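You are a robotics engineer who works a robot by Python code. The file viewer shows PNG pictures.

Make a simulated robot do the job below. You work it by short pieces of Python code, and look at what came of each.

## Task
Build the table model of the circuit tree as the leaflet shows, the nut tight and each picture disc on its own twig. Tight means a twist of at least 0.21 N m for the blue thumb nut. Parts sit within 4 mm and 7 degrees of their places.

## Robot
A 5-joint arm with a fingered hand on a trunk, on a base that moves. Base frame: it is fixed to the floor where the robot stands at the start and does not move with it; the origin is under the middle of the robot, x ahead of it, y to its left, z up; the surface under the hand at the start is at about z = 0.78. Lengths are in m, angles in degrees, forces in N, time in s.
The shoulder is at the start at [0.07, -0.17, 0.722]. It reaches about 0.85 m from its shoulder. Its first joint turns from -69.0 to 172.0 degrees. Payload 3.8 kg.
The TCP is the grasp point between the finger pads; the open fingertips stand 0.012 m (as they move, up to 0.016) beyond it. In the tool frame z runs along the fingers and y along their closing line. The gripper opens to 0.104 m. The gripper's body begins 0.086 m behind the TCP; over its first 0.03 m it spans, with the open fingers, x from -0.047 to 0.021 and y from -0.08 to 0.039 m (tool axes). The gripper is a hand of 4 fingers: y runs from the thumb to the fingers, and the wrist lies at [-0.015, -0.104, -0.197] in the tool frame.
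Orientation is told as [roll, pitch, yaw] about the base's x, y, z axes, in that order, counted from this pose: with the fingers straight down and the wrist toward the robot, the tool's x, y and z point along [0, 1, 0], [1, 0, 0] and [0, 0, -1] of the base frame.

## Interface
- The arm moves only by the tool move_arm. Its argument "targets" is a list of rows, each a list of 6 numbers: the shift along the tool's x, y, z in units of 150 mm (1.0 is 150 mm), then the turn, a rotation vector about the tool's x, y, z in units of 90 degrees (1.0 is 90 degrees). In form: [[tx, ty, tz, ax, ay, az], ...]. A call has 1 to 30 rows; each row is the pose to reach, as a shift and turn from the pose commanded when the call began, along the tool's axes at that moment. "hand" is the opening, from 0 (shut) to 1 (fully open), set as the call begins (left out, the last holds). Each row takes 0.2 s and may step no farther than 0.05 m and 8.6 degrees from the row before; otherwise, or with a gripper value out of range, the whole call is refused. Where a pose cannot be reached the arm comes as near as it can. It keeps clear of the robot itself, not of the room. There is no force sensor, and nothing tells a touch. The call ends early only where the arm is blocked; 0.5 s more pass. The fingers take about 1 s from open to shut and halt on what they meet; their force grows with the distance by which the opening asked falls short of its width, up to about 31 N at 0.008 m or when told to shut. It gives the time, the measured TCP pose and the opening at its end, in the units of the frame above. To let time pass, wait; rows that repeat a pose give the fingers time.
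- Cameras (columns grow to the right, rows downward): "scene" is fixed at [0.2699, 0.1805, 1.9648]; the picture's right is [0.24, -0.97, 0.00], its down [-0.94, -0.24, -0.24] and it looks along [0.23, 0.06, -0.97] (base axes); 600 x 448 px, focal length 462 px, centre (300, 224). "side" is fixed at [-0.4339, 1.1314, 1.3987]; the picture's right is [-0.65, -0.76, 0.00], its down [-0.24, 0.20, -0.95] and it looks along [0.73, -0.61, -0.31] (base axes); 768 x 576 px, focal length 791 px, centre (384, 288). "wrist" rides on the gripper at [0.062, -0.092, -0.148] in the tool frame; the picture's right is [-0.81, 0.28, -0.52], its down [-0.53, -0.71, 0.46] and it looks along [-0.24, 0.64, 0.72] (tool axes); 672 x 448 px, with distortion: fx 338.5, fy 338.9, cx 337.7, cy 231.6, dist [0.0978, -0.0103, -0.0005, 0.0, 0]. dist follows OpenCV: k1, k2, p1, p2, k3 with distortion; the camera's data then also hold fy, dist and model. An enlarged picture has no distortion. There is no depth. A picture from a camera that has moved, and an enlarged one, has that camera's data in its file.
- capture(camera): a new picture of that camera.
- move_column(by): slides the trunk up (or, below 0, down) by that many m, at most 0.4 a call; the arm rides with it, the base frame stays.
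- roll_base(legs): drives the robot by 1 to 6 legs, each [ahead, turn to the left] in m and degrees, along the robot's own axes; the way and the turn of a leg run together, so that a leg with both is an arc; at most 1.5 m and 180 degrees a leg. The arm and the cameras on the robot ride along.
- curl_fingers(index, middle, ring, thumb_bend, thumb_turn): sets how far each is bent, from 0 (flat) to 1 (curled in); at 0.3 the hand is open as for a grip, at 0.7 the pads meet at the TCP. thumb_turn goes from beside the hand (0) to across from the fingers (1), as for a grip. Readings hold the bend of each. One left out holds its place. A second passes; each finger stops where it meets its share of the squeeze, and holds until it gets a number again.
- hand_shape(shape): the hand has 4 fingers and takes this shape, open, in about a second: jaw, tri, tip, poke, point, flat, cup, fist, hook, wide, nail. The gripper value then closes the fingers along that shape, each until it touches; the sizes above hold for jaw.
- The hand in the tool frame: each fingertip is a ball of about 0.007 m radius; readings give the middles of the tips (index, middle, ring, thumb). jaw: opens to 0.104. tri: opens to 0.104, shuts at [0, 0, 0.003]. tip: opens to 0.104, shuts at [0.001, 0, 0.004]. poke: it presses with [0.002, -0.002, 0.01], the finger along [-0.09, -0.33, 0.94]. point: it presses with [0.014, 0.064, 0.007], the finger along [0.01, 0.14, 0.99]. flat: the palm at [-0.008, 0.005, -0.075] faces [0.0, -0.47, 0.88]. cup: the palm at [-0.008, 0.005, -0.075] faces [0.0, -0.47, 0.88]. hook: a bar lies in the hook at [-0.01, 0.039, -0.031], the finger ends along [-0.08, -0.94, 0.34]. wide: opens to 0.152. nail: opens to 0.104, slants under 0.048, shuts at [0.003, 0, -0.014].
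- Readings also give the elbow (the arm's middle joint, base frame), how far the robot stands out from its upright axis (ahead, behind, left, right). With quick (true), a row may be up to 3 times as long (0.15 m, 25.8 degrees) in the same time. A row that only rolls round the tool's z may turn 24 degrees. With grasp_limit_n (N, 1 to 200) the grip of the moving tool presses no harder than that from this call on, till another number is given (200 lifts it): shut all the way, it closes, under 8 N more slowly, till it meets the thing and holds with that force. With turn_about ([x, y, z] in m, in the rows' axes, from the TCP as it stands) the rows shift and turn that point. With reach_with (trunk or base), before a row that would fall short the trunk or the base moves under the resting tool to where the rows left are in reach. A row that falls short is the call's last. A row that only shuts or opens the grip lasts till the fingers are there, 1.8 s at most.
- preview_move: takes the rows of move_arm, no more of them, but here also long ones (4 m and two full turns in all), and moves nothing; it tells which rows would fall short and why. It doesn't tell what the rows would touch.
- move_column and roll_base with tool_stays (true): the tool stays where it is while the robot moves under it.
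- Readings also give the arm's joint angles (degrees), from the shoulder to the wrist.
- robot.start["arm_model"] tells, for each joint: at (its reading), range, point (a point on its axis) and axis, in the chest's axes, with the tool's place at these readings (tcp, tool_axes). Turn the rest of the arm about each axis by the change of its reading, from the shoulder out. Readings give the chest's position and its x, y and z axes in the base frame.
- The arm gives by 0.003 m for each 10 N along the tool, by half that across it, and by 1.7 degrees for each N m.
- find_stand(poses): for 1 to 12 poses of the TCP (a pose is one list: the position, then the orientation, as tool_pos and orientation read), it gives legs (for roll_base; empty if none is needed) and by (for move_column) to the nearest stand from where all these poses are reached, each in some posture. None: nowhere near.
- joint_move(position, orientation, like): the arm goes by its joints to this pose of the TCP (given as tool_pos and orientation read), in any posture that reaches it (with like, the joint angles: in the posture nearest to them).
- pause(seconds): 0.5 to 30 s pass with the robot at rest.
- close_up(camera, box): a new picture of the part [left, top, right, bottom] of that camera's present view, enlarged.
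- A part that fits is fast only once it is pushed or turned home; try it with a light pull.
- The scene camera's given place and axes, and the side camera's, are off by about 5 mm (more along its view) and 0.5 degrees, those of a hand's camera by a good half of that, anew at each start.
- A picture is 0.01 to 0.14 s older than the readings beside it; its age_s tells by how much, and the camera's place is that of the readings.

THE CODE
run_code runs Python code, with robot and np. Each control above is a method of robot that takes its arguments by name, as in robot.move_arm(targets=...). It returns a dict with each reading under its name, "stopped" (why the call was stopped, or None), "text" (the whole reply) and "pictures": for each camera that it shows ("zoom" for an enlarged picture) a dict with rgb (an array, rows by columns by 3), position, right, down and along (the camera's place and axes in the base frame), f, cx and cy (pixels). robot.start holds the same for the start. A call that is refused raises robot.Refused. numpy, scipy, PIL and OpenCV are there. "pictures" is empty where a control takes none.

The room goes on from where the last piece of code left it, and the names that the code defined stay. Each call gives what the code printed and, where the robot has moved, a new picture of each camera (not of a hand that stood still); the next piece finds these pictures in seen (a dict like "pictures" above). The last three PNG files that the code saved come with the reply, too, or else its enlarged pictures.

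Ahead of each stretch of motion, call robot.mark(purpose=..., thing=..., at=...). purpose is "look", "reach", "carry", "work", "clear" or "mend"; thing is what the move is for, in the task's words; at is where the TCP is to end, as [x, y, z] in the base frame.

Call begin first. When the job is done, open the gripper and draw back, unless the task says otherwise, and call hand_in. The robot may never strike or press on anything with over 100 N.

Request:
begin()

```text
The code runs in /workdir/runs/start0.
time_s: 0.0
tool_pos: [0.5916, -0.0842, 0.9805]
orientation: [-0.1, 0.0, 0.0]
width: 0.1038
shape: jaw
bend: [0.3, 0.3, 0.3, 0.3, 0.97]
fingertips: [[0.0054, 0.0574, 0.0032], [-0.011, 0.0595, 0.0038], [-0.0285, 0.0592, -0.0005], [0.0002, -0.0596, 0.0014]]
joint angles: [126.9, -6.5, 0.0, 23.1, 0.0, -113.0, 6.5]
elbow: [0.3201, -0.1307, 0.9483]
trunk travel left (down, up): [-0.175, 0.765]
robot x, y, heading: [0.0025, 0.0003, -0.2]
stands out: [0.668, 0.272, 0.309, 0.309]
chest position: [-0.0003, -0.0005, 0.7219]
chest axes: [[1.0, 0.0, 0.0], [0.0, 1.0, 0.0001], [0.0, -0.0001, 1.0]]
at 0 s; pictures: scene, wrist, side
```

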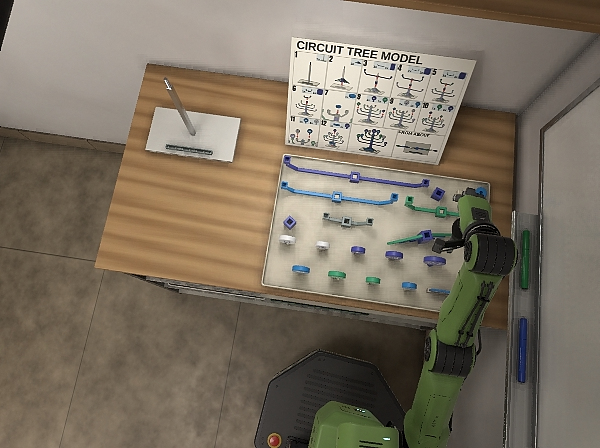

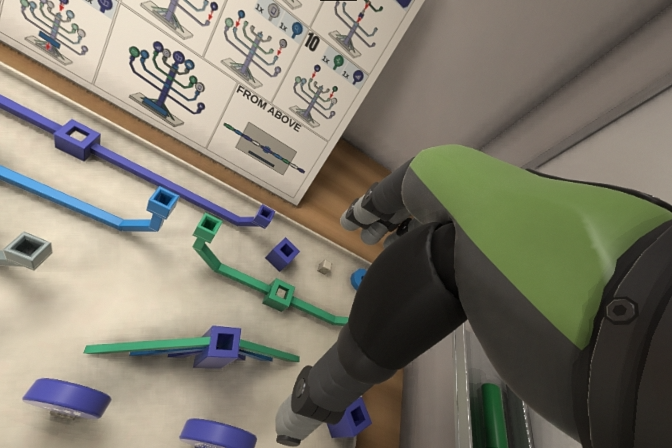

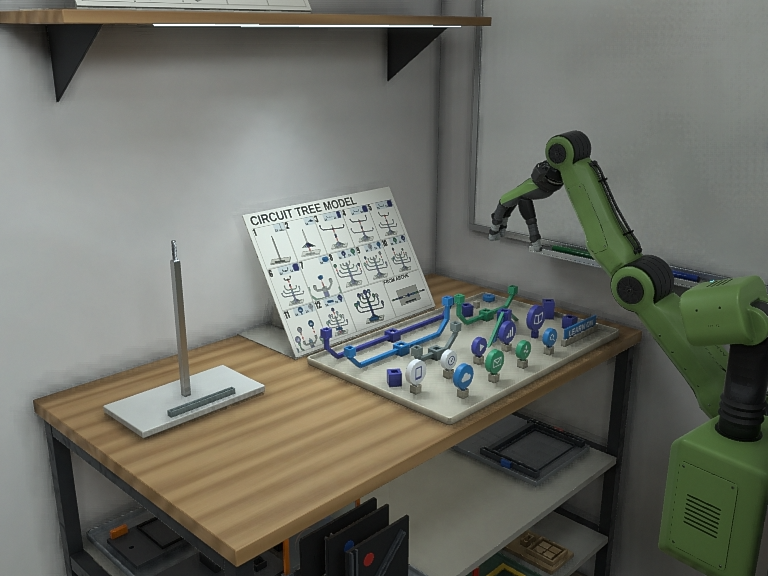

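```python
import numpy as np, cv2, json
from PIL import Image
print(robot.start.keys())
print(json.dumps(robot.start['arm_model'],default=str))
def save(p,name):
    Image.fromarray(p['rgb']).save(name)
r=robot.close_up(camera='scene',box=[280,30,480,180]); print(r['text']); print(r['pictures'].keys()); 
z=r['pictures']['zoom']; print({k:(v if k!='rgb' else v.shape) for k,v in z.items()})
save(z,'a.png')
r=robot.close_up(camera='side',box=[235,180,445,365]); save(r['pictures']['zoom'],'b.png')
```

```text
dict_keys(['stopped', 'text', 'time_s', 'tool_pos', 'orientation', 'width', 'shape', 'bend', 'fingertips', 'joint angles', 'elbow', 'trunk travel left (down, up)', 'robot x, y, heading', 'stands out', 'chest position', 'chest axes', 'pictures', 'arm_model'])
{"at": [126.93, -6.55, 0.0, 23.07, 0.0, -112.99, 6.54], "range": [[-66.0, 170.0], [-23.0, 147.0], [0.0, 0.0], [2.0, 144.0], [0.0, 0.0], [-115.0, 115.0], [-172.0, 172.0]], "point": [[0.07, -0.1003, 0.0001], [0.07, -0.1695, 0.0001], [0.1509, -0.1579, 0.0609], [0.3218, -0.1308, 0.2264], [0.3923, -0.1199, 0.2898], [0.4878, -0.0997, 0.4561], [0.5209, -0.0997, 0.4121]], "axis": [[0.0, -1.0, 0.0001], [0.6009, -0.0001, -0.7994], [0.0, 0.0, 0.0], [0.0912, -0.9935, 0.0686], [0.0, 0.0, 0.0], [0.0912, -0.9935, 0.0686], [0.6019, 0.0001, -0.7986]], "slides": [false, false, false, false, false, false, false], "tcp": [0.5922, -0.0847, 0.2588], "tool_axes": [[-0.0002, 1.0, 0.0], [1.0, 0.0002, 0.0001], [0.0001, 0.0, -1.0]]}
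2.99 times; it has an f, cx and cy of its own
dict_keys(['zoom'])
{'position': array([0.2699, 0.1805, 1.9648]), 'right': array([ 0.2426, -0.9701,  0.    ]), 'down': array([-0.9422, -0.2356, -0.2384]), 'along': array([ 0.2313,  0.0578, -0.9712]), 'f': 1378.9, 'cx': 61.1, 'cy': 579.4, 'age_s': 0.064, 'rgb': (448, 600, 3)}
at 0 s; pictures: a.png, b.png
```

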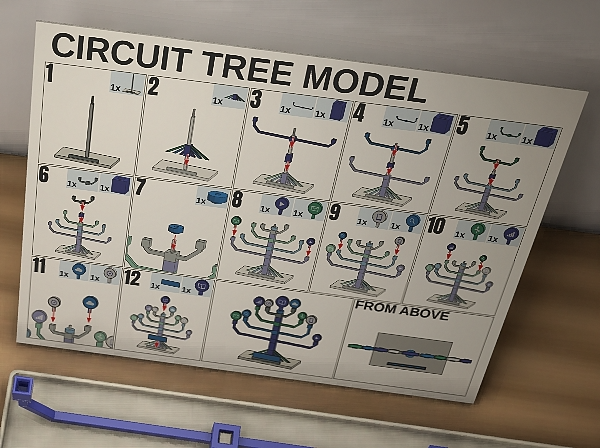

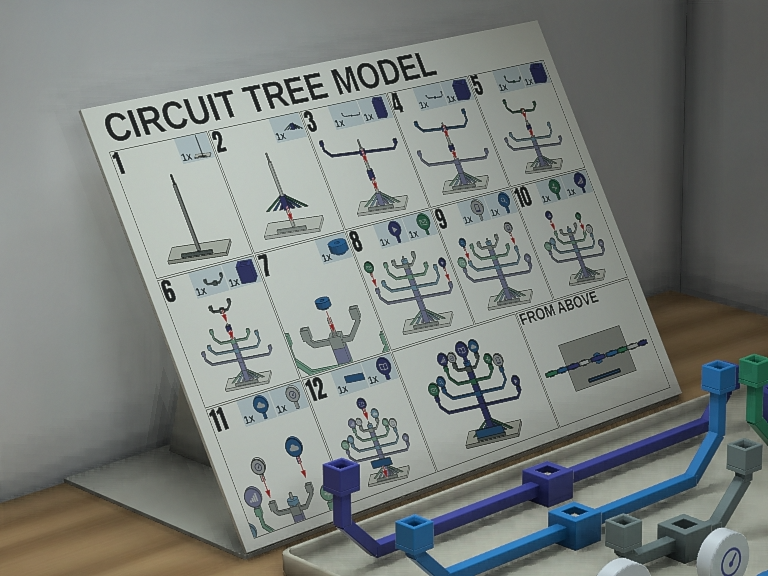

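```python
def zoom(cam,box,name=None,scale=1):
    r=robot.close_up(camera=cam,box=box); z=r['pictures']['zoom']
    if name:
        im=Image.fromarray(z['rgb'])
        if scale!=1: im=im.resize((int(im.width*scale),int(im.height*scale)),Image.LANCZOS)
        im.save(name)
    return z
zoom('scene',[288,45,388,120],'a.png',2)
zoom('scene',[375,52,475,127],'b.png',2)
zoom('scene',[283,92,383,167],'c.png',2)
```

```text
at 0 s; pictures: a.png, b.png, c.png
```

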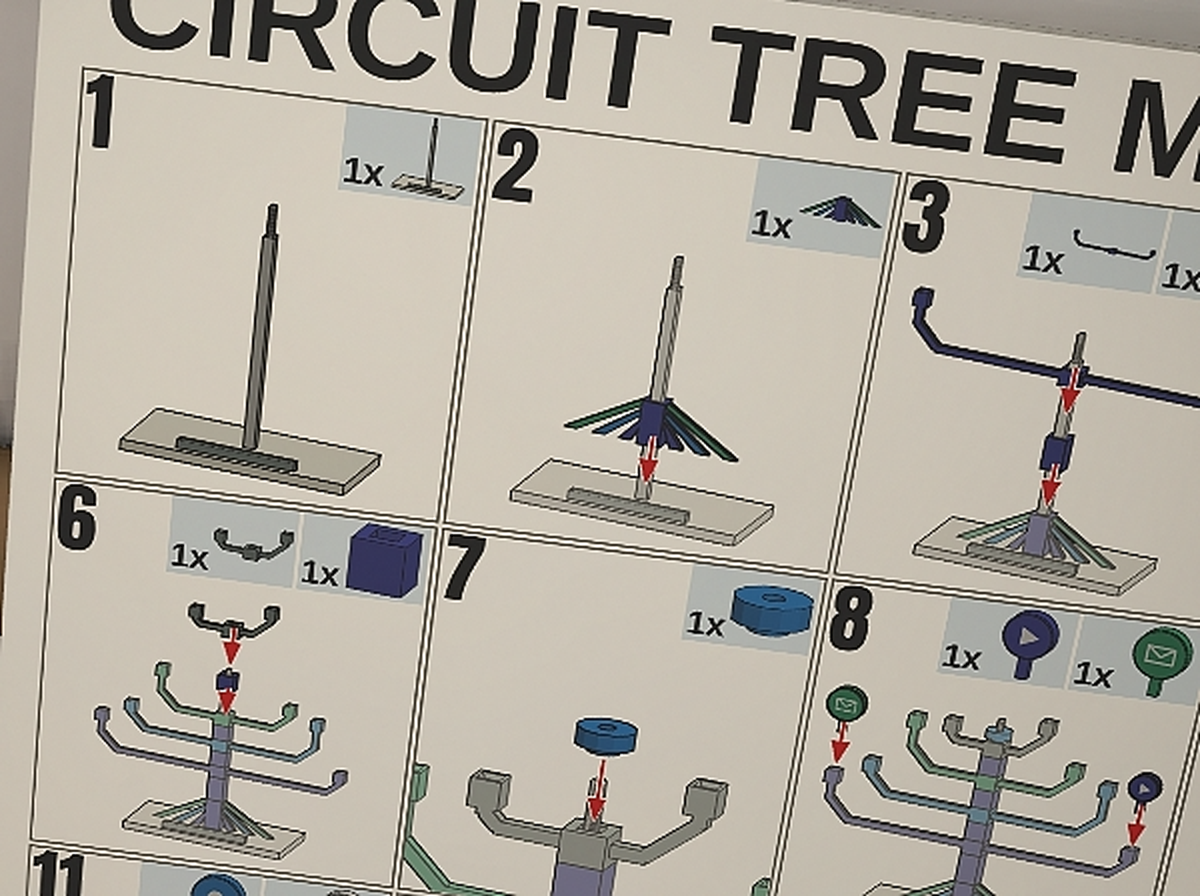

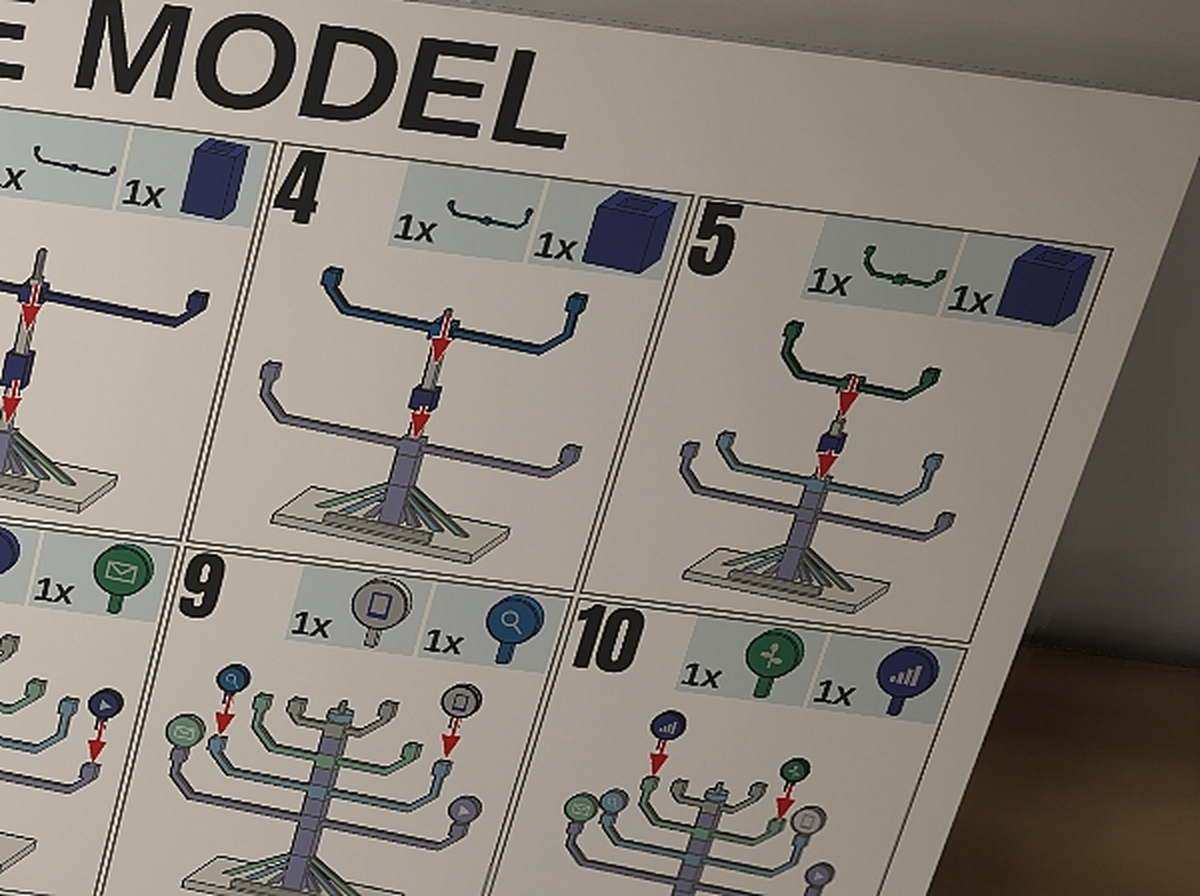

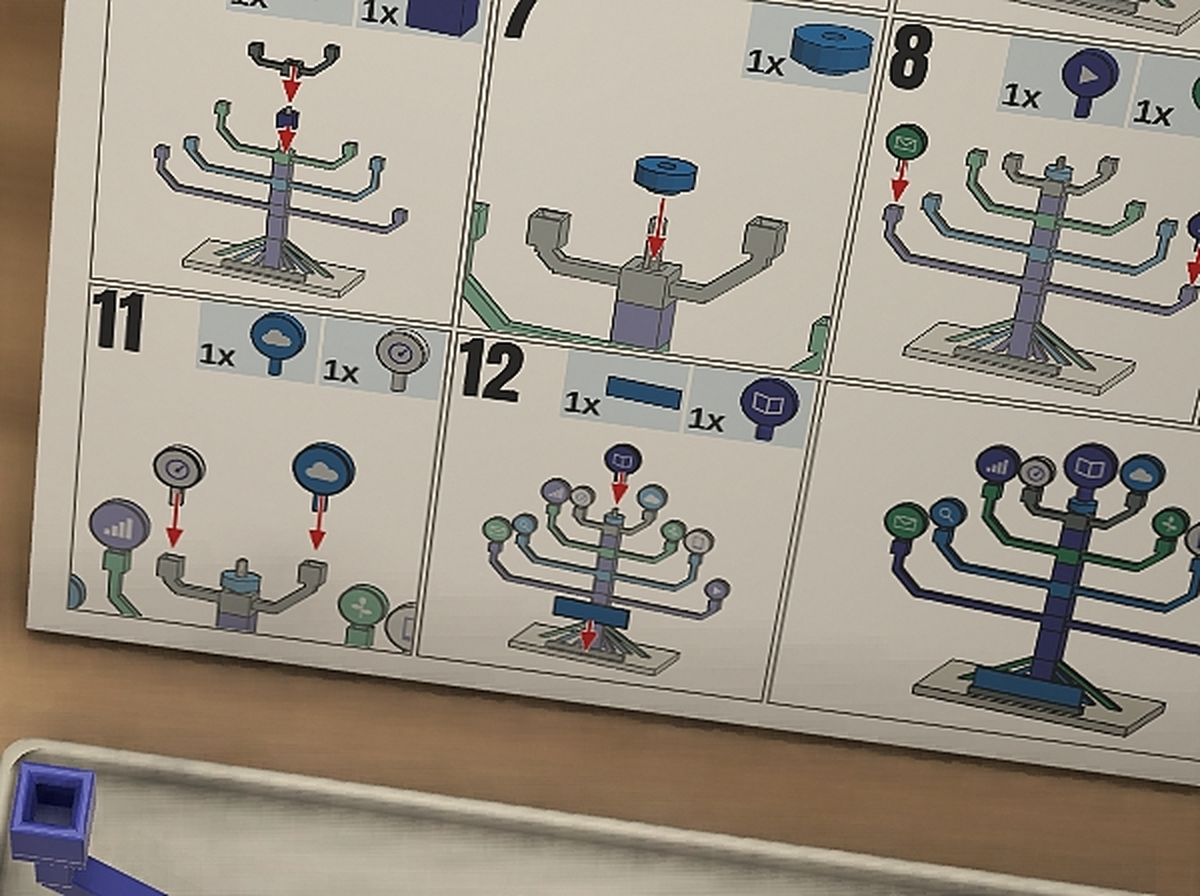

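```python
zoom('scene',[350,100,450,175],'a.png',2)
zoom('scene',[260,140,400,245],'b.png',2)
zoom('scene',[370,160,510,265],'c.png',2)
```

```text
at 0 s; pictures: a.png, b.png, c.png
```

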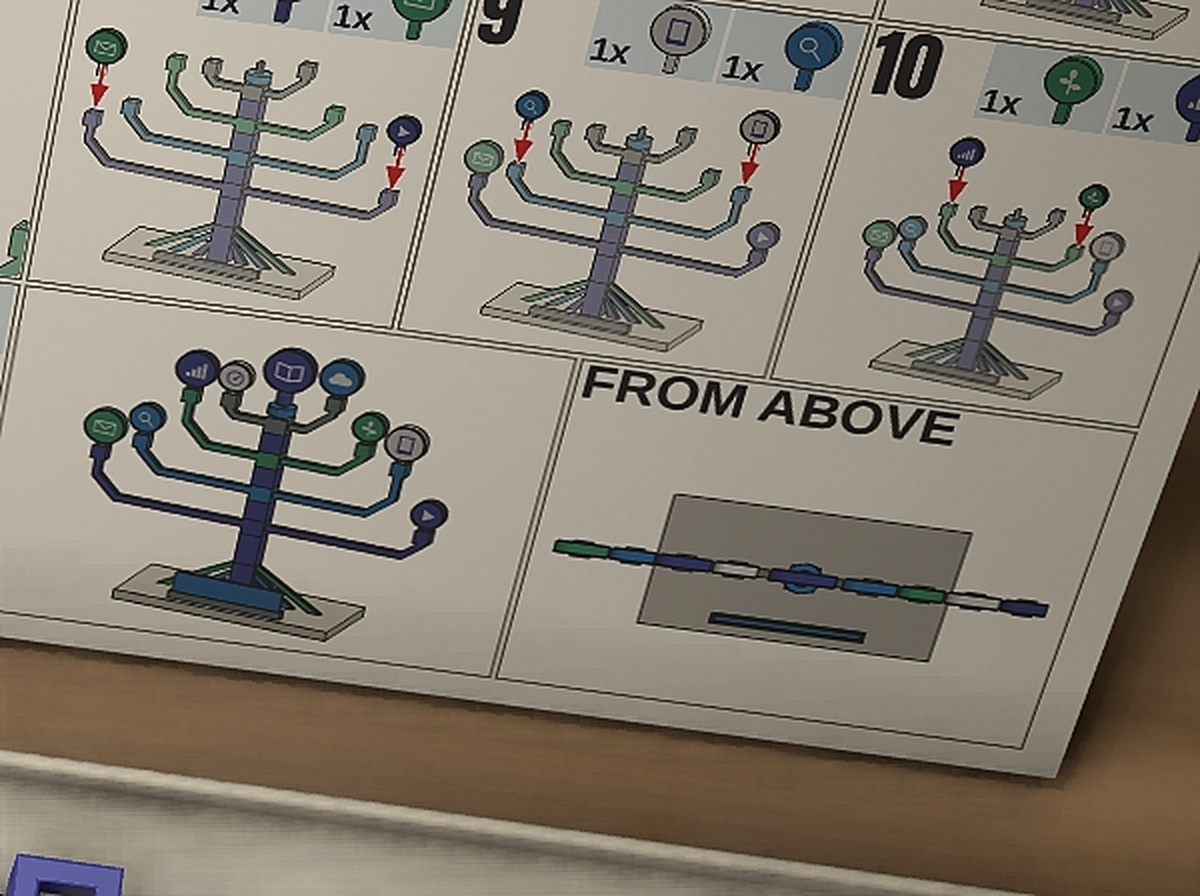

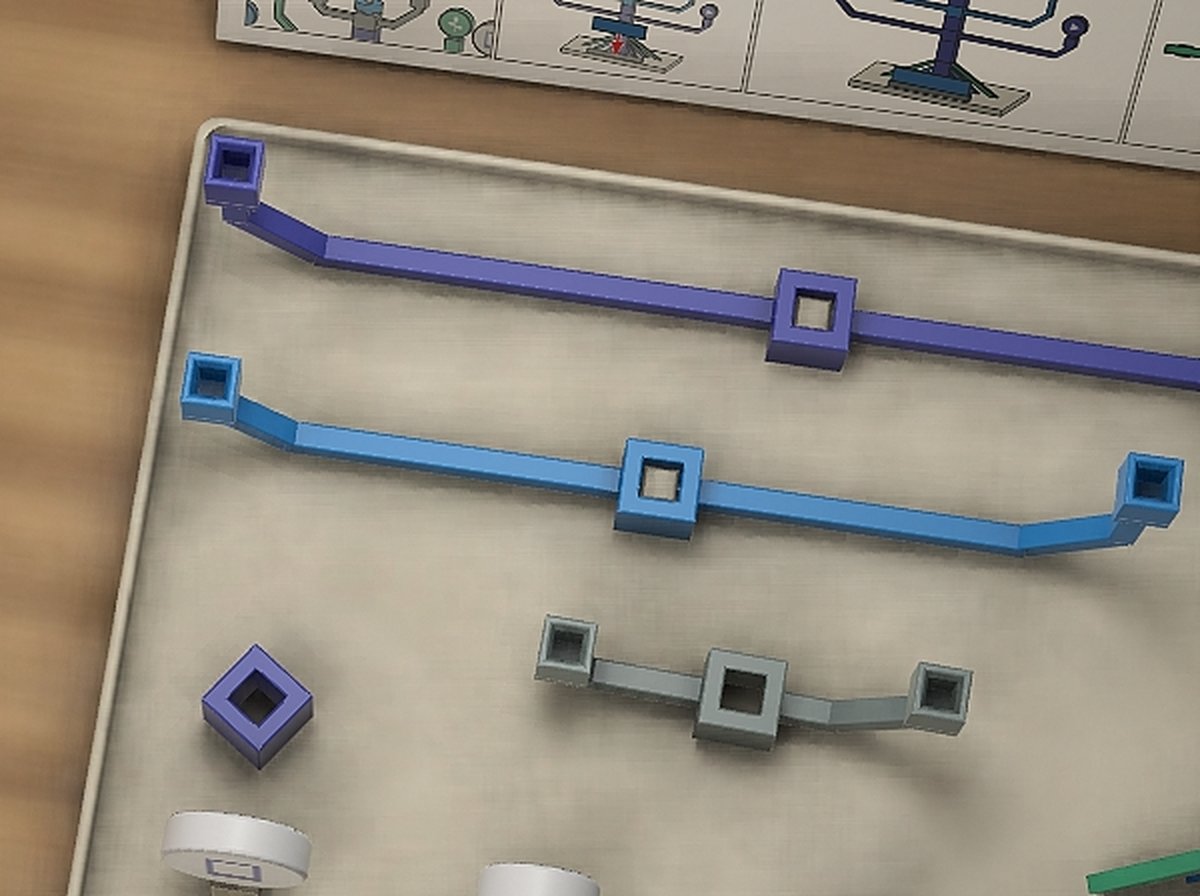

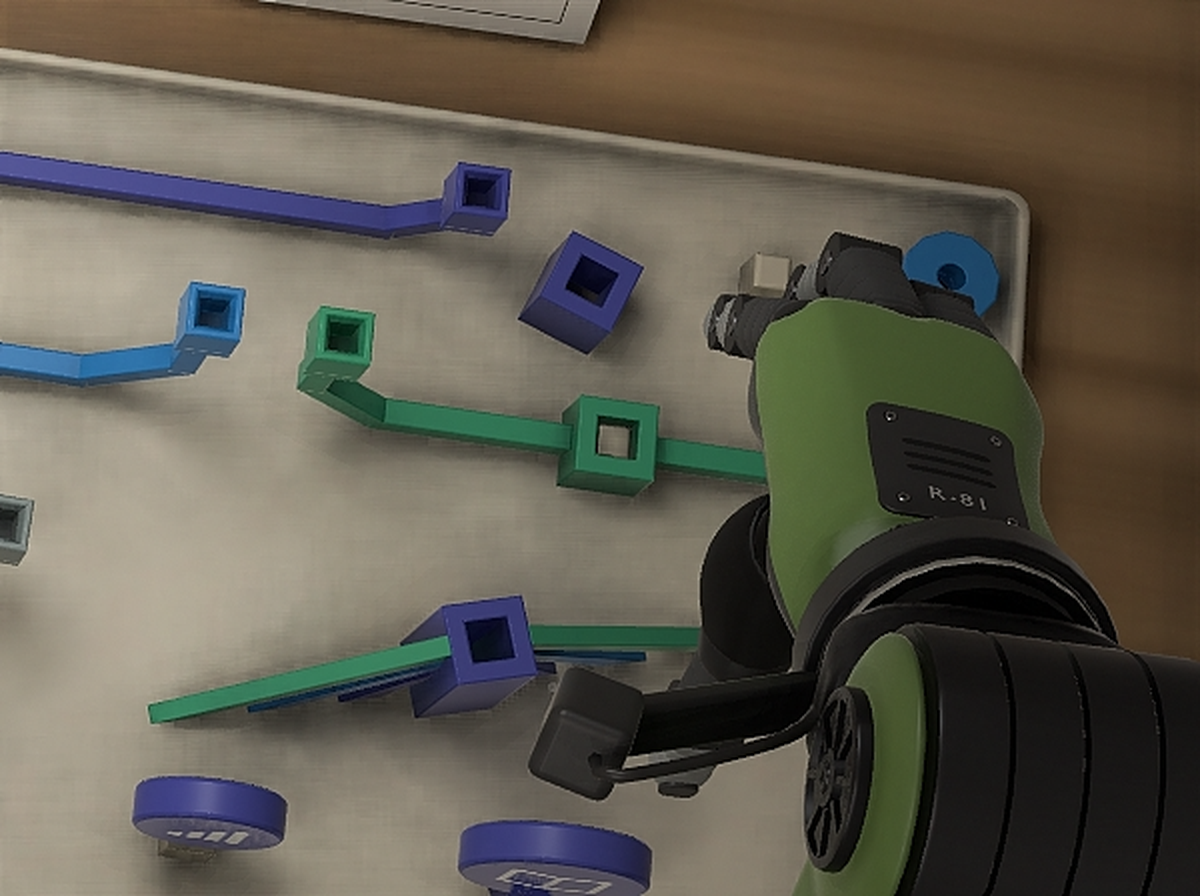

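```python
zoom('scene',[260,205,400,310],'a.png',2)
zoom('scene',[370,215,510,320],'b.png',2)
zoom('scene',[130,65,270,170],'c.png',2)
```

```text
at 0 s; pictures: a.png, b.png, c.png
```

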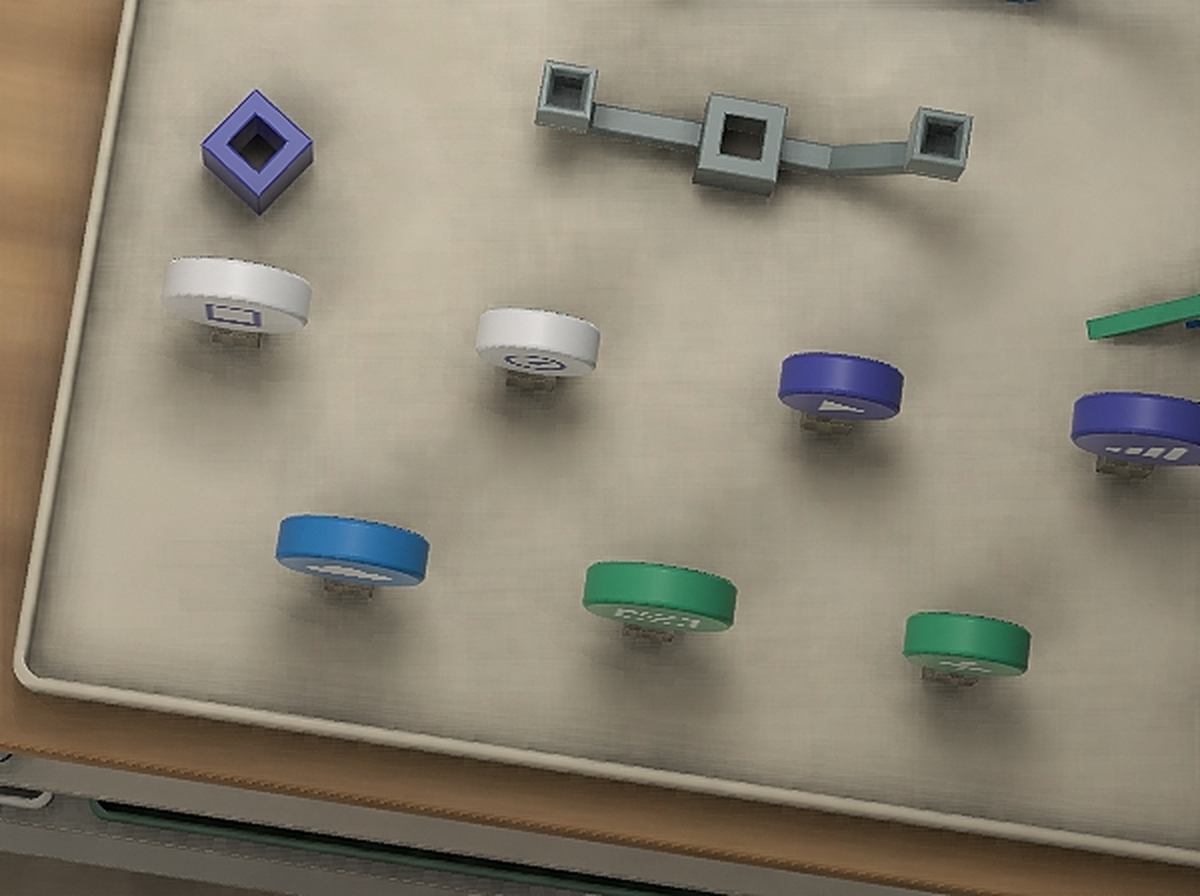

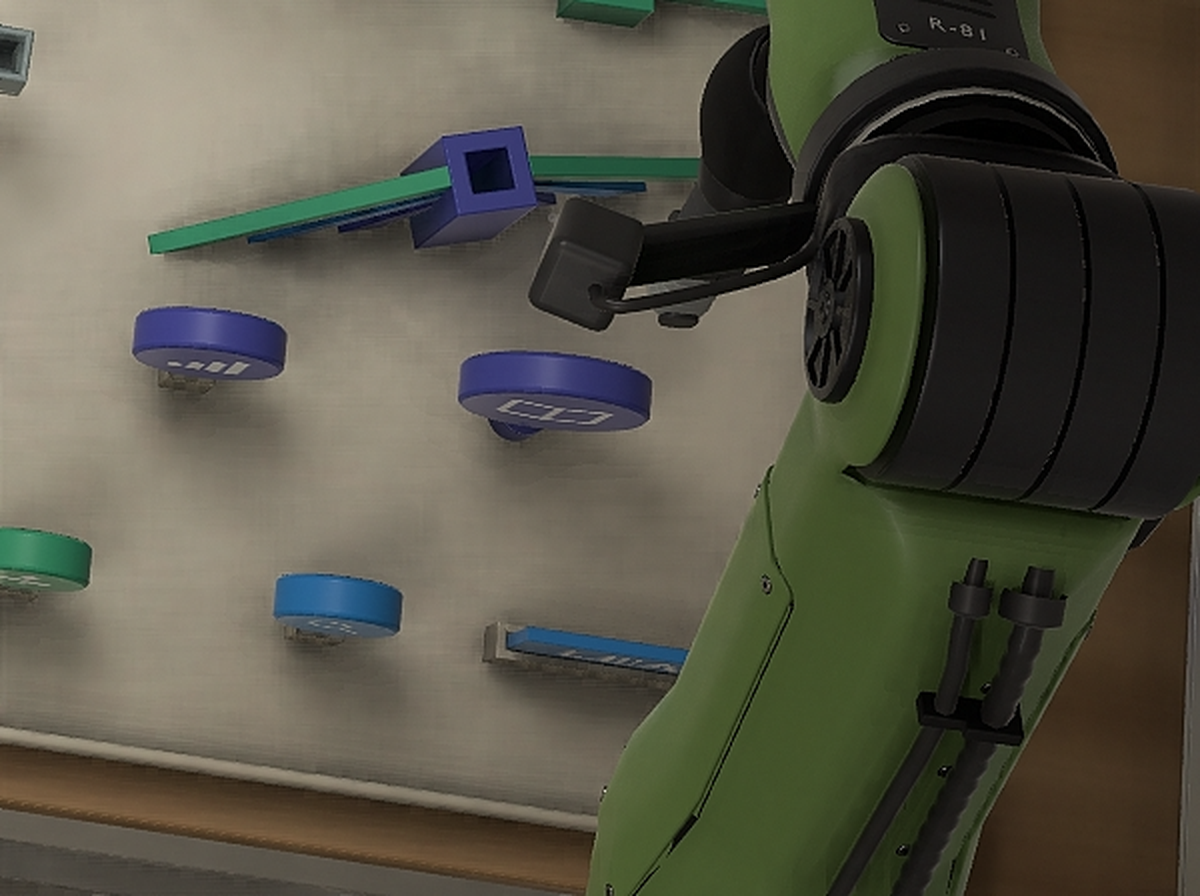

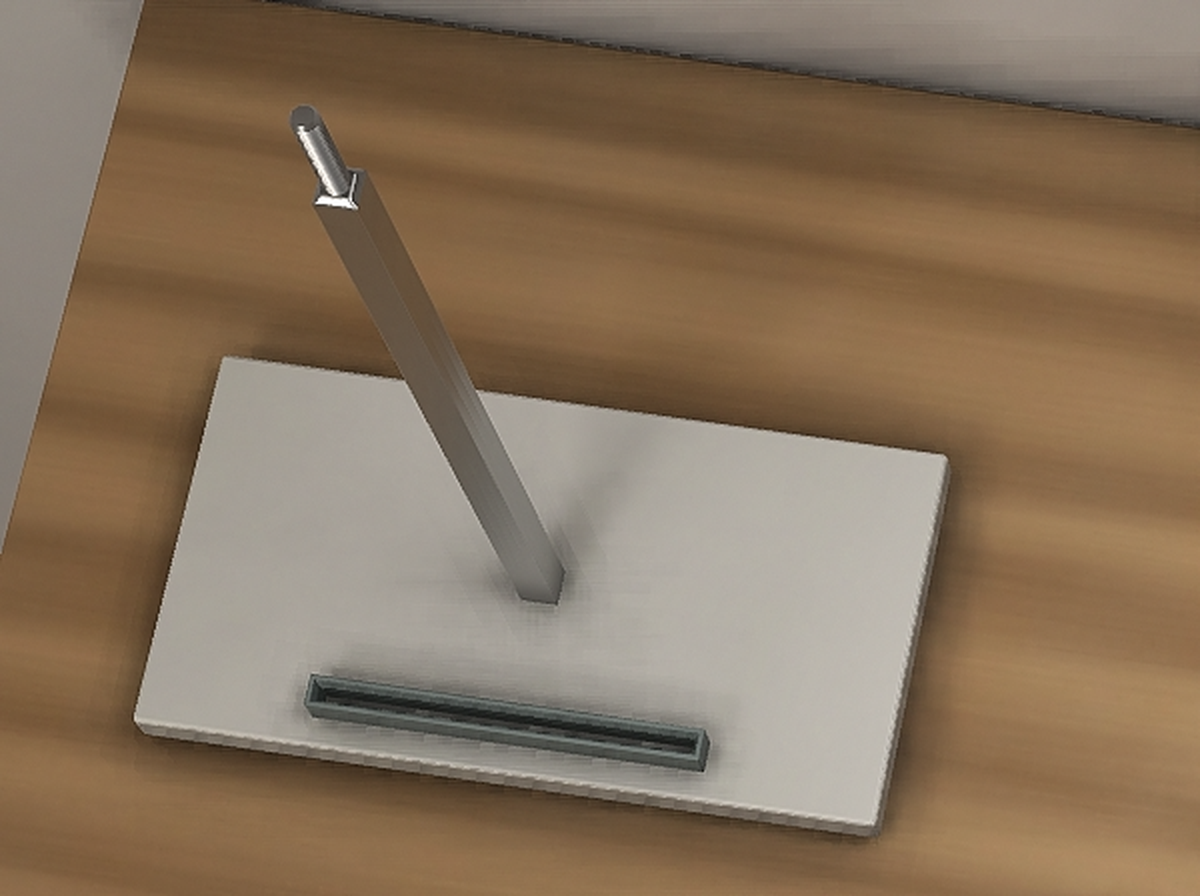

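```python
zoom('side',[305,305,485,440],'a.png',1.6)
zoom('side',[440,270,620,405],'b.png',1.6)
zoom('side',[60,225,340,435],'c.png',1.6)
```

```text
at 0 s; pictures: a.png, b.png, c.png
```

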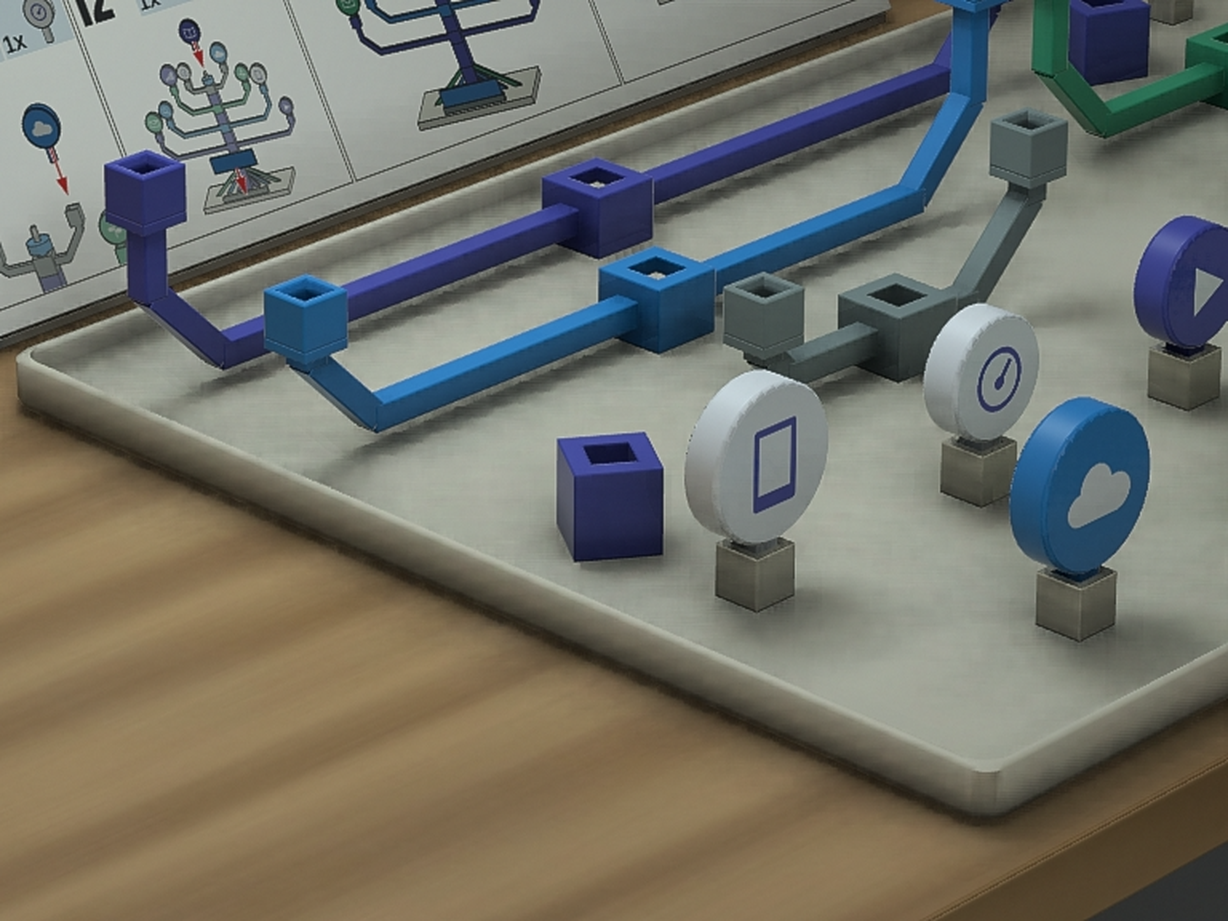

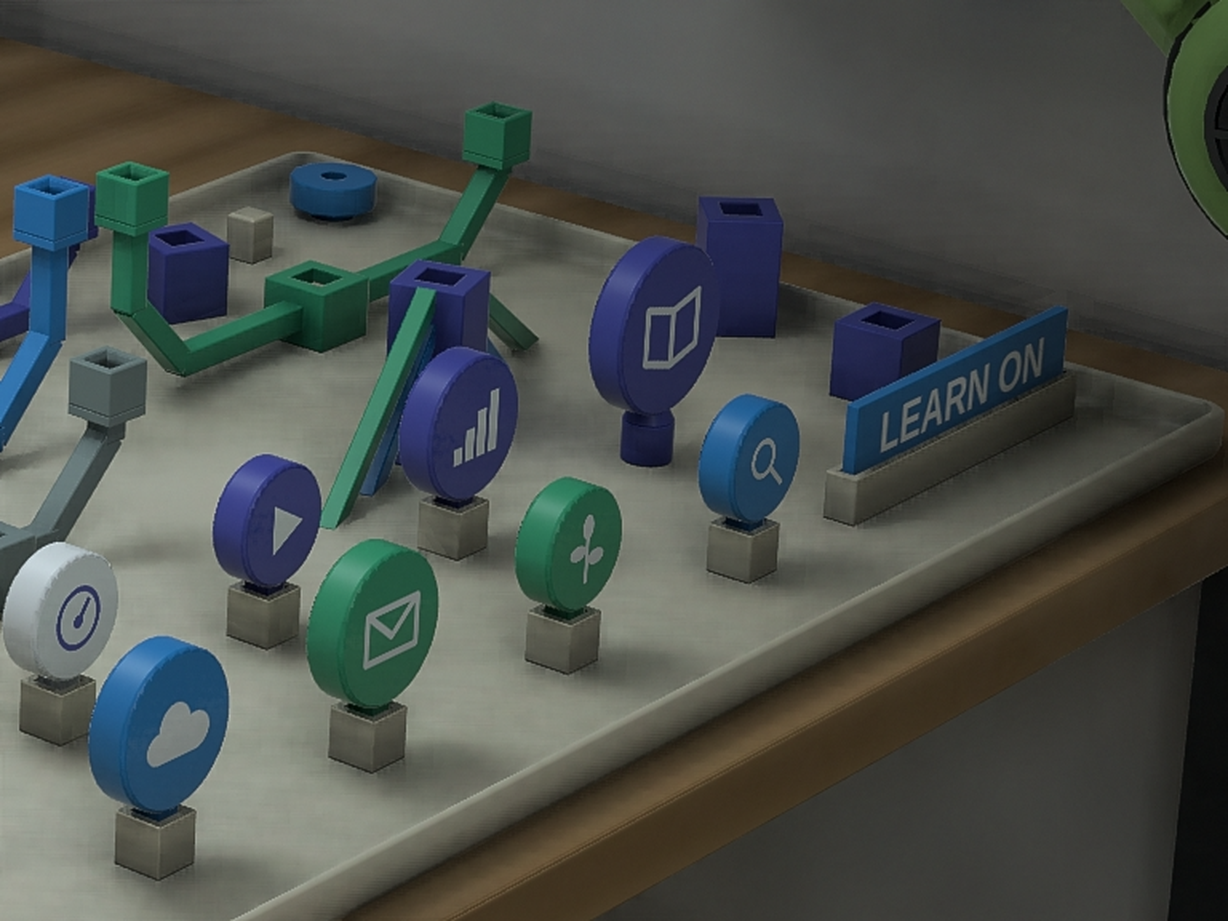

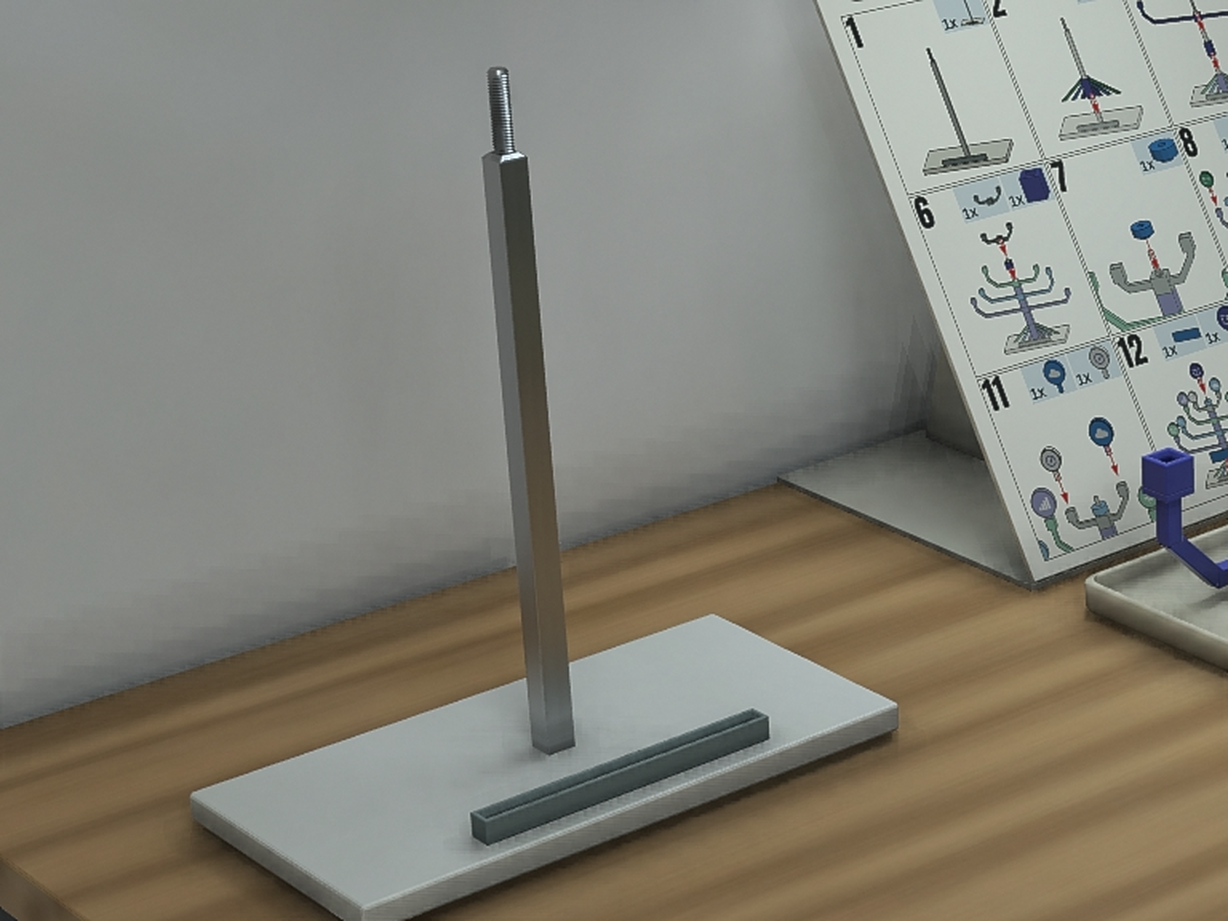

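```python
lib = r'''
import numpy as np, cv2, json, pickle
from PIL import Image, ImageDraw
from scipy.spatial.transform import Rotation as Rot
from scipy.optimize import least_squares
np.set_printoptions(precision=4,suppress=True,linewidth=160)
R0=np.array([[0,1,0],[1,0,0],[0,0,-1.]]).T
def o2R(o): return Rot.from_euler('xyz',o,degrees=True).as_matrix()@R0
def R2o(R): return Rot.from_matrix(R@R0.T).as_euler('xyz',degrees=True)
def Rz(a): return Rot.from_euler('z',a,degrees=True).as_matrix()
def Ry(a): return Rot.from_euler('y',a,degrees=True).as_matrix()
def Rx(a): return Rot.from_euler('x',a,degrees=True).as_matrix()
def rod(ax,a):
    K=np.array([[0,-ax[2],ax[1]],[ax[2],0,-ax[0]],[-ax[1],ax[0],0]]); return np.eye(3)+np.sin(a)*K+(1-np.cos(a))*K@K
'''
exec(lib)
AM=robot.start['arm_model']
JI=[0,1,3,5,6]
Q0=np.array(AM['at'])[JI]; QR=np.array(AM['range'])[JI]; JP=np.array(AM['point'])[JI]; JA=np.array(AM['axis'])[JI]; JA/=np.linalg.norm(JA,axis=1)[:,None]
TCP0=np.array(AM['tcp']); TR0=Rot.from_matrix(np.array(AM['tool_axes']).T).as_matrix()
def fk_chest(q,full=False):
    R=np.eye(3); t=np.zeros(3); pts=[]
    for i in range(5):
        pts.append(R@JP[i]+t)
        Ri=rod(JA[i],np.radians(q[i]-Q0[i])); ti=JP[i]-Ri@JP[i]
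        t=R@ti+t; R=R@Ri
    if full: return R@TCP0+t,R@TR0,pts
    return R@TCP0+t,R@TR0
for q in ([0,0,0,0,0],[90,0,0,0,0],[90,0,30,-115,0]):
    p,R,pts=fk_chest(q,True); print(q,p,R2o(R)); print(np.array(pts))
print(robot.start['pictures']['wrist'].keys())
print({k:v for k,v in robot.start['pictures']['wrist'].items() if k!='rgb'})
S0=robot.start['pictures']
def ray(c,u,v):
    d=np.array(c['along'])+np.array(c['right'])*(u-c['cx'])/c['f']+np.array(c['down'])*(v-c['cy'])/c['f']
    return np.array(c['position']),d/np.linalg.norm(d)
def tri(rays):
    A=np.zeros((3,3));b=np.zeros(3)
    for o,d in rays:
        M=np.eye(3)-np.outer(d,d);A+=M;b+=M@o
    p=np.linalg.solve(A,b)
    return p,[np.linalg.norm(np.cross(p-o,d)) for o,d in rays]
def sc(box,u,v,W=1200): s=(box[2]-box[0])/W; return ray(S0['scene'],box[0]+u*s,box[1]+v*s)
def sd(box,u,v,W=1228): s=(box[2]-box[0])/W; return ray(S0['side'],box[0]+u*s,box[1]+v*s)
bs=[130,65,270,170]; bd=[60,225,340,435]
for n,a,b in [('stud',(305,117),(498,70)),('sq',(340,187),(505,156)),('FL',(134,718),(364,910)),('BL',(223,356),(191,797)),('BR',(949,456),(714,615)),('FR',(879,825),(898,703))]:
    print(n,tri([sc(bs,*a),sd(bd,*b)]))
bs=[260,140,400,245]; bd=[305,305,485,440]
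for n,a,b in [('puL',(235,162),(145,161)),('puH',(815,309),(597,176)),('blL',(212,378),(305,287)),('blH',(662,479),(657,266)),('sp',(257,702),(610,452)),('grH',(744,690),(897,293)),('grR',(942,688),(1029,120))]:
    print(n,tri([sc(bs,*a),sd(bd,*b)]))
bs=[370,160,510,265]; bd=[440,270,620,405]
for n,a,b in [('root',(488,639),(440,275)),('gnH',(618,436),(316,275)),('gnL',(344,333),(133,172)),('blR',(215,309),(51,185)),('sp',(592,281),(185,237)),('nut',(951,276),(333,176))]:
    print(n,tri([sc(bs,*a),sd(bd,*b)]))
```

```text
[0, 0, 0, 0, 0] [ 0.0346 -0.1546 -0.8433] [-0.0074 37.0034 -0.0104]
[[ 0.07   -0.1003  0.0001]
 [ 0.07   -0.1695  0.0001]
 [ 0.0996 -0.1696 -0.3394]
 [ 0.07   -0.1696 -0.6229]
 [ 0.0699 -0.1696 -0.678 ]]
[90, 0, 0, 0, 0] [ 0.9134 -0.1546 -0.0353] [  0.0004 -52.9966  -0.0005]
[[ 0.07   -0.1003  0.0001]
 [ 0.07   -0.1695  0.0001]
 [ 0.4095 -0.1695  0.0297]
 [ 0.693  -0.1695  0.0001]
 [ 0.7481 -0.1695  0.0001]]
[90, 0, 30, -115, 0] [ 0.6538 -0.1546 -0.0768] [-0.0028 32.0034 -0.0057]
[[ 0.07   -0.1003  0.0001]
 [ 0.07   -0.1695  0.0001]
 [ 0.4095 -0.1695  0.0297]
 [ 0.6698 -0.1695  0.1459]
 [ 0.6746 -0.1695  0.091 ]]
dict_keys(['position', 'right', 'down', 'along', 'f', 'cx', 'cy', 'fy', 'dist', 'model', 'age_s', 'rgb'])
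{'position': array([ 0.4996, -0.0216,  1.1287]), 'right': array([ 0.2754, -0.8108,  0.5165]), 'down': array([-0.7127, -0.5327, -0.4564]), 'along': array([ 0.6452, -0.2424, -0.7245]), 'f': 338.5, 'cx': 337.7, 'cy': 231.6, 'fy': 338.9, 'dist': array([ 0.0978, -0.0103, -0.0005,  0.    ,  0.    ]), 'model': 'radial', 'age_s': 0.049}
stud (array([0.7261, 0.594 , 1.0717]), [np.float64(0.000607773365845713), np.float64(0.0006077733658455731)])
sq (array([0.7258, 0.5942, 1.0389]), [np.float64(0.0007406233474183325), np.float64(0.0007406233474183066)])
FL (array([0.6503, 0.7072, 0.798 ]), [np.float64(0.0004339200334709671), np.float64(0.0004339200334708831)])
BL (array([0.7771, 0.7197, 0.7976]), [np.float64(0.000534545681432378), np.float64(0.0005345456814321568)])
BR (array([0.8007, 0.4824, 0.7972]), [np.float64(0.0009877237596738213), np.float64(0.000987723759673814)])
FR (array([0.6737, 0.4695, 0.7976]), [np.float64(0.00148309496573258), np.float64(0.0014830949657327179)])
puL (array([0.6918, 0.3199, 0.8621]), [np.float64(0.0017222557579096842), np.float64(0.0017222557579095596)])
puH (array([0.7092, 0.1407, 0.8074]), [np.float64(0.0017301936235820446), np.float64(0.0017301936235819772)])
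blL (array([0.6311, 0.3119, 0.8419]), [np.float64(0.001628951213754018), np.float64(0.001628951213754004)])
blH (array([0.644 , 0.1742, 0.8076]), [np.float64(0.0016293756873048662), np.float64(0.0016293756873048807)])
sp (array([0.5451, 0.277 , 0.8129]), [np.float64(0.002301829641733849), np.float64(0.0023018296417339156)])
grH (array([0.5851, 0.1352, 0.8075]), [np.float64(0.0015602605348238208), np.float64(0.0015602605348236796)])
grR (array([0.589 , 0.0805, 0.8457]), [np.float64(0.001085864754841872), np.float64(0.0010858647548420836)])
root (array([ 0.5906, -0.0659,  0.8368]), [np.float64(0.0017593186110180787), np.float64(0.001759318611017945)])
gnH (array([ 0.6711, -0.0994,  0.8067]), [np.float64(0.0019642365348692425), np.float64(0.0019642365348692637)])
gnL (array([ 0.6617, -0.0031,  0.8654]), [np.float64(0.0014661279599605637), np.float64(0.001466127959960562)])
blR (array([0.6582, 0.0355, 0.8705]), [np.float64(0.0017190932801490115), np.float64(0.0017190932801492448)])
sp (array([ 0.715 , -0.0826,  0.8118]), [np.float64(0.0009667642727805319), np.float64(0.0009667642727804565)])
nut (array([ 0.7487, -0.192 ,  0.7999]), [np.float64(0.0018136143061709927), np.float64(0.0018136143061708593)])
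at 0 s; pictures: none, as the robot has not moved
```

```python
def onz(r,z): o,d=r; return o+d*(z-o[2])/d[2]
for n,uv in dict(FL=(96,264),BL=(147,63),BR=(517,113),FR=(509,327)).items(): 
    p=onz(ray(S0['scene'],*uv),0.783); print(n,p,(Rz(-5.6)@p))
zoom('scene',[230,260,530,448],'a.png',2)
zoom('side',[440,110,700,305],'b.png',1.5)
z=zoom('wrist',[224,100,672,448],'c.png',1.5)
Sh=np.array([0.07,-0.1695,0.0001]); L2=np.hypot(0.0296,0.2835); DE=np.degrees(np.arctan2(0.0296,0.2835))
p,R,pts=fk_chest([0,0,0,0,0],True)
Wt=R.T@(pts[3]-p); A7t=R.T@np.array([0,0,-1.]); N6t=R.T@np.array([0,-1.,0]); print(Wt,A7t,N6t)
ZT=np.arange(0.547,1.487,0.004)
def ik_all(p,R,base,zr=ZT):
    Rb=Rz(base[2]); pc=Rb.T@(np.array(p)-np.array([base[0],base[1],0])); Rc=Rb.T@R
    W=pc+Rc@Wt-Sh; a=Rc@A7t
    D=W[None,:]-np.outer(zr,[0,0,1]); n0=np.cross(D,a); n0/=np.linalg.norm(n0,axis=1)[:,None]+1e-12
    out=[]
    for sn in (1,-1):
      n=sn*n0
      for s2 in (1,-1):
        j2=s2*np.arccos(np.clip(-n[:,1],-1,1)); j1=np.arctan2(-n[:,0]*s2,n[:,2]*s2)
        u=np.stack([np.cos(j2)*np.sin(j1),-np.sin(j2),-np.cos(j2)*np.cos(j1)],1); f=np.stack([np.cos(j1),0*j1,np.sin(j1)],1)
        E=0.3395*u+0.0296*f; F=D-E; res=np.linalg.norm(F,axis=1)-L2
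        for i in np.where(res[:-1]*res[1:]<0)[0]:
            t=res[i]/(res[i]-res[i+1]); L=lambda x:x[i]*(1-t)+x[i+1]*t
            if abs(j1[i]-j1[i+1])>1: continue
            J1,J2=np.degrees(L(j1)),np.degrees(L(j2)); uu,ff,FF,nn=L(u),L(f),L(F),L(n)
            J4=np.degrees(np.arctan2(FF@ff,FF@uu))+DE
            J6=np.degrees(np.arctan2(a@ff,a@uu))-J4; J6=(J6+180)%360-180
            m=Rc@N6t; J7=np.degrees(np.arctan2(np.cross(nn,m)@a,nn@m))
            q=np.array([J1,J2,J4,J6,J7])
            mg=np.min(np.minimum(q-QR[:,0],QR[:,1]-q))
            if mg>0: out.append((L(zr),q,mg))
    return out
print(ik_all([0.5916,-0.0842,0.9805],o2R([0,0,0]),[0,0,0]))
import time; t=time.time(); print(ik_all([0.6,-0.3,0.9805],o2R([0,0,-10]),[0,0,0])); print(time.time()-t)
```

```text
FL [0.3205 0.7358 0.783 ] [0.3908 0.701  0.783 ]
BL [0.9079 0.7946 0.783 ] [0.9811 0.7022 0.783 ]
BR [ 1.0094 -0.2611  0.783 ] [ 0.9791 -0.3584  0.783 ]
FR [ 0.4209 -0.3201  0.783 ] [ 0.3877 -0.3596  0.783 ]
[-0.015  -0.1044 -0.1973] [0.0001 0.6019 0.7986] [-1.      0.0001  0.    ]
[(np.float64(0.721368852552887), array([ 126.9523,   -6.5997,   23.1566, -113.1051,    6.5938]), np.float64(1.8948756626069212))]
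[]
0.004690885543823242
at 0 s; pictures: a.png, b.png, c.png
```

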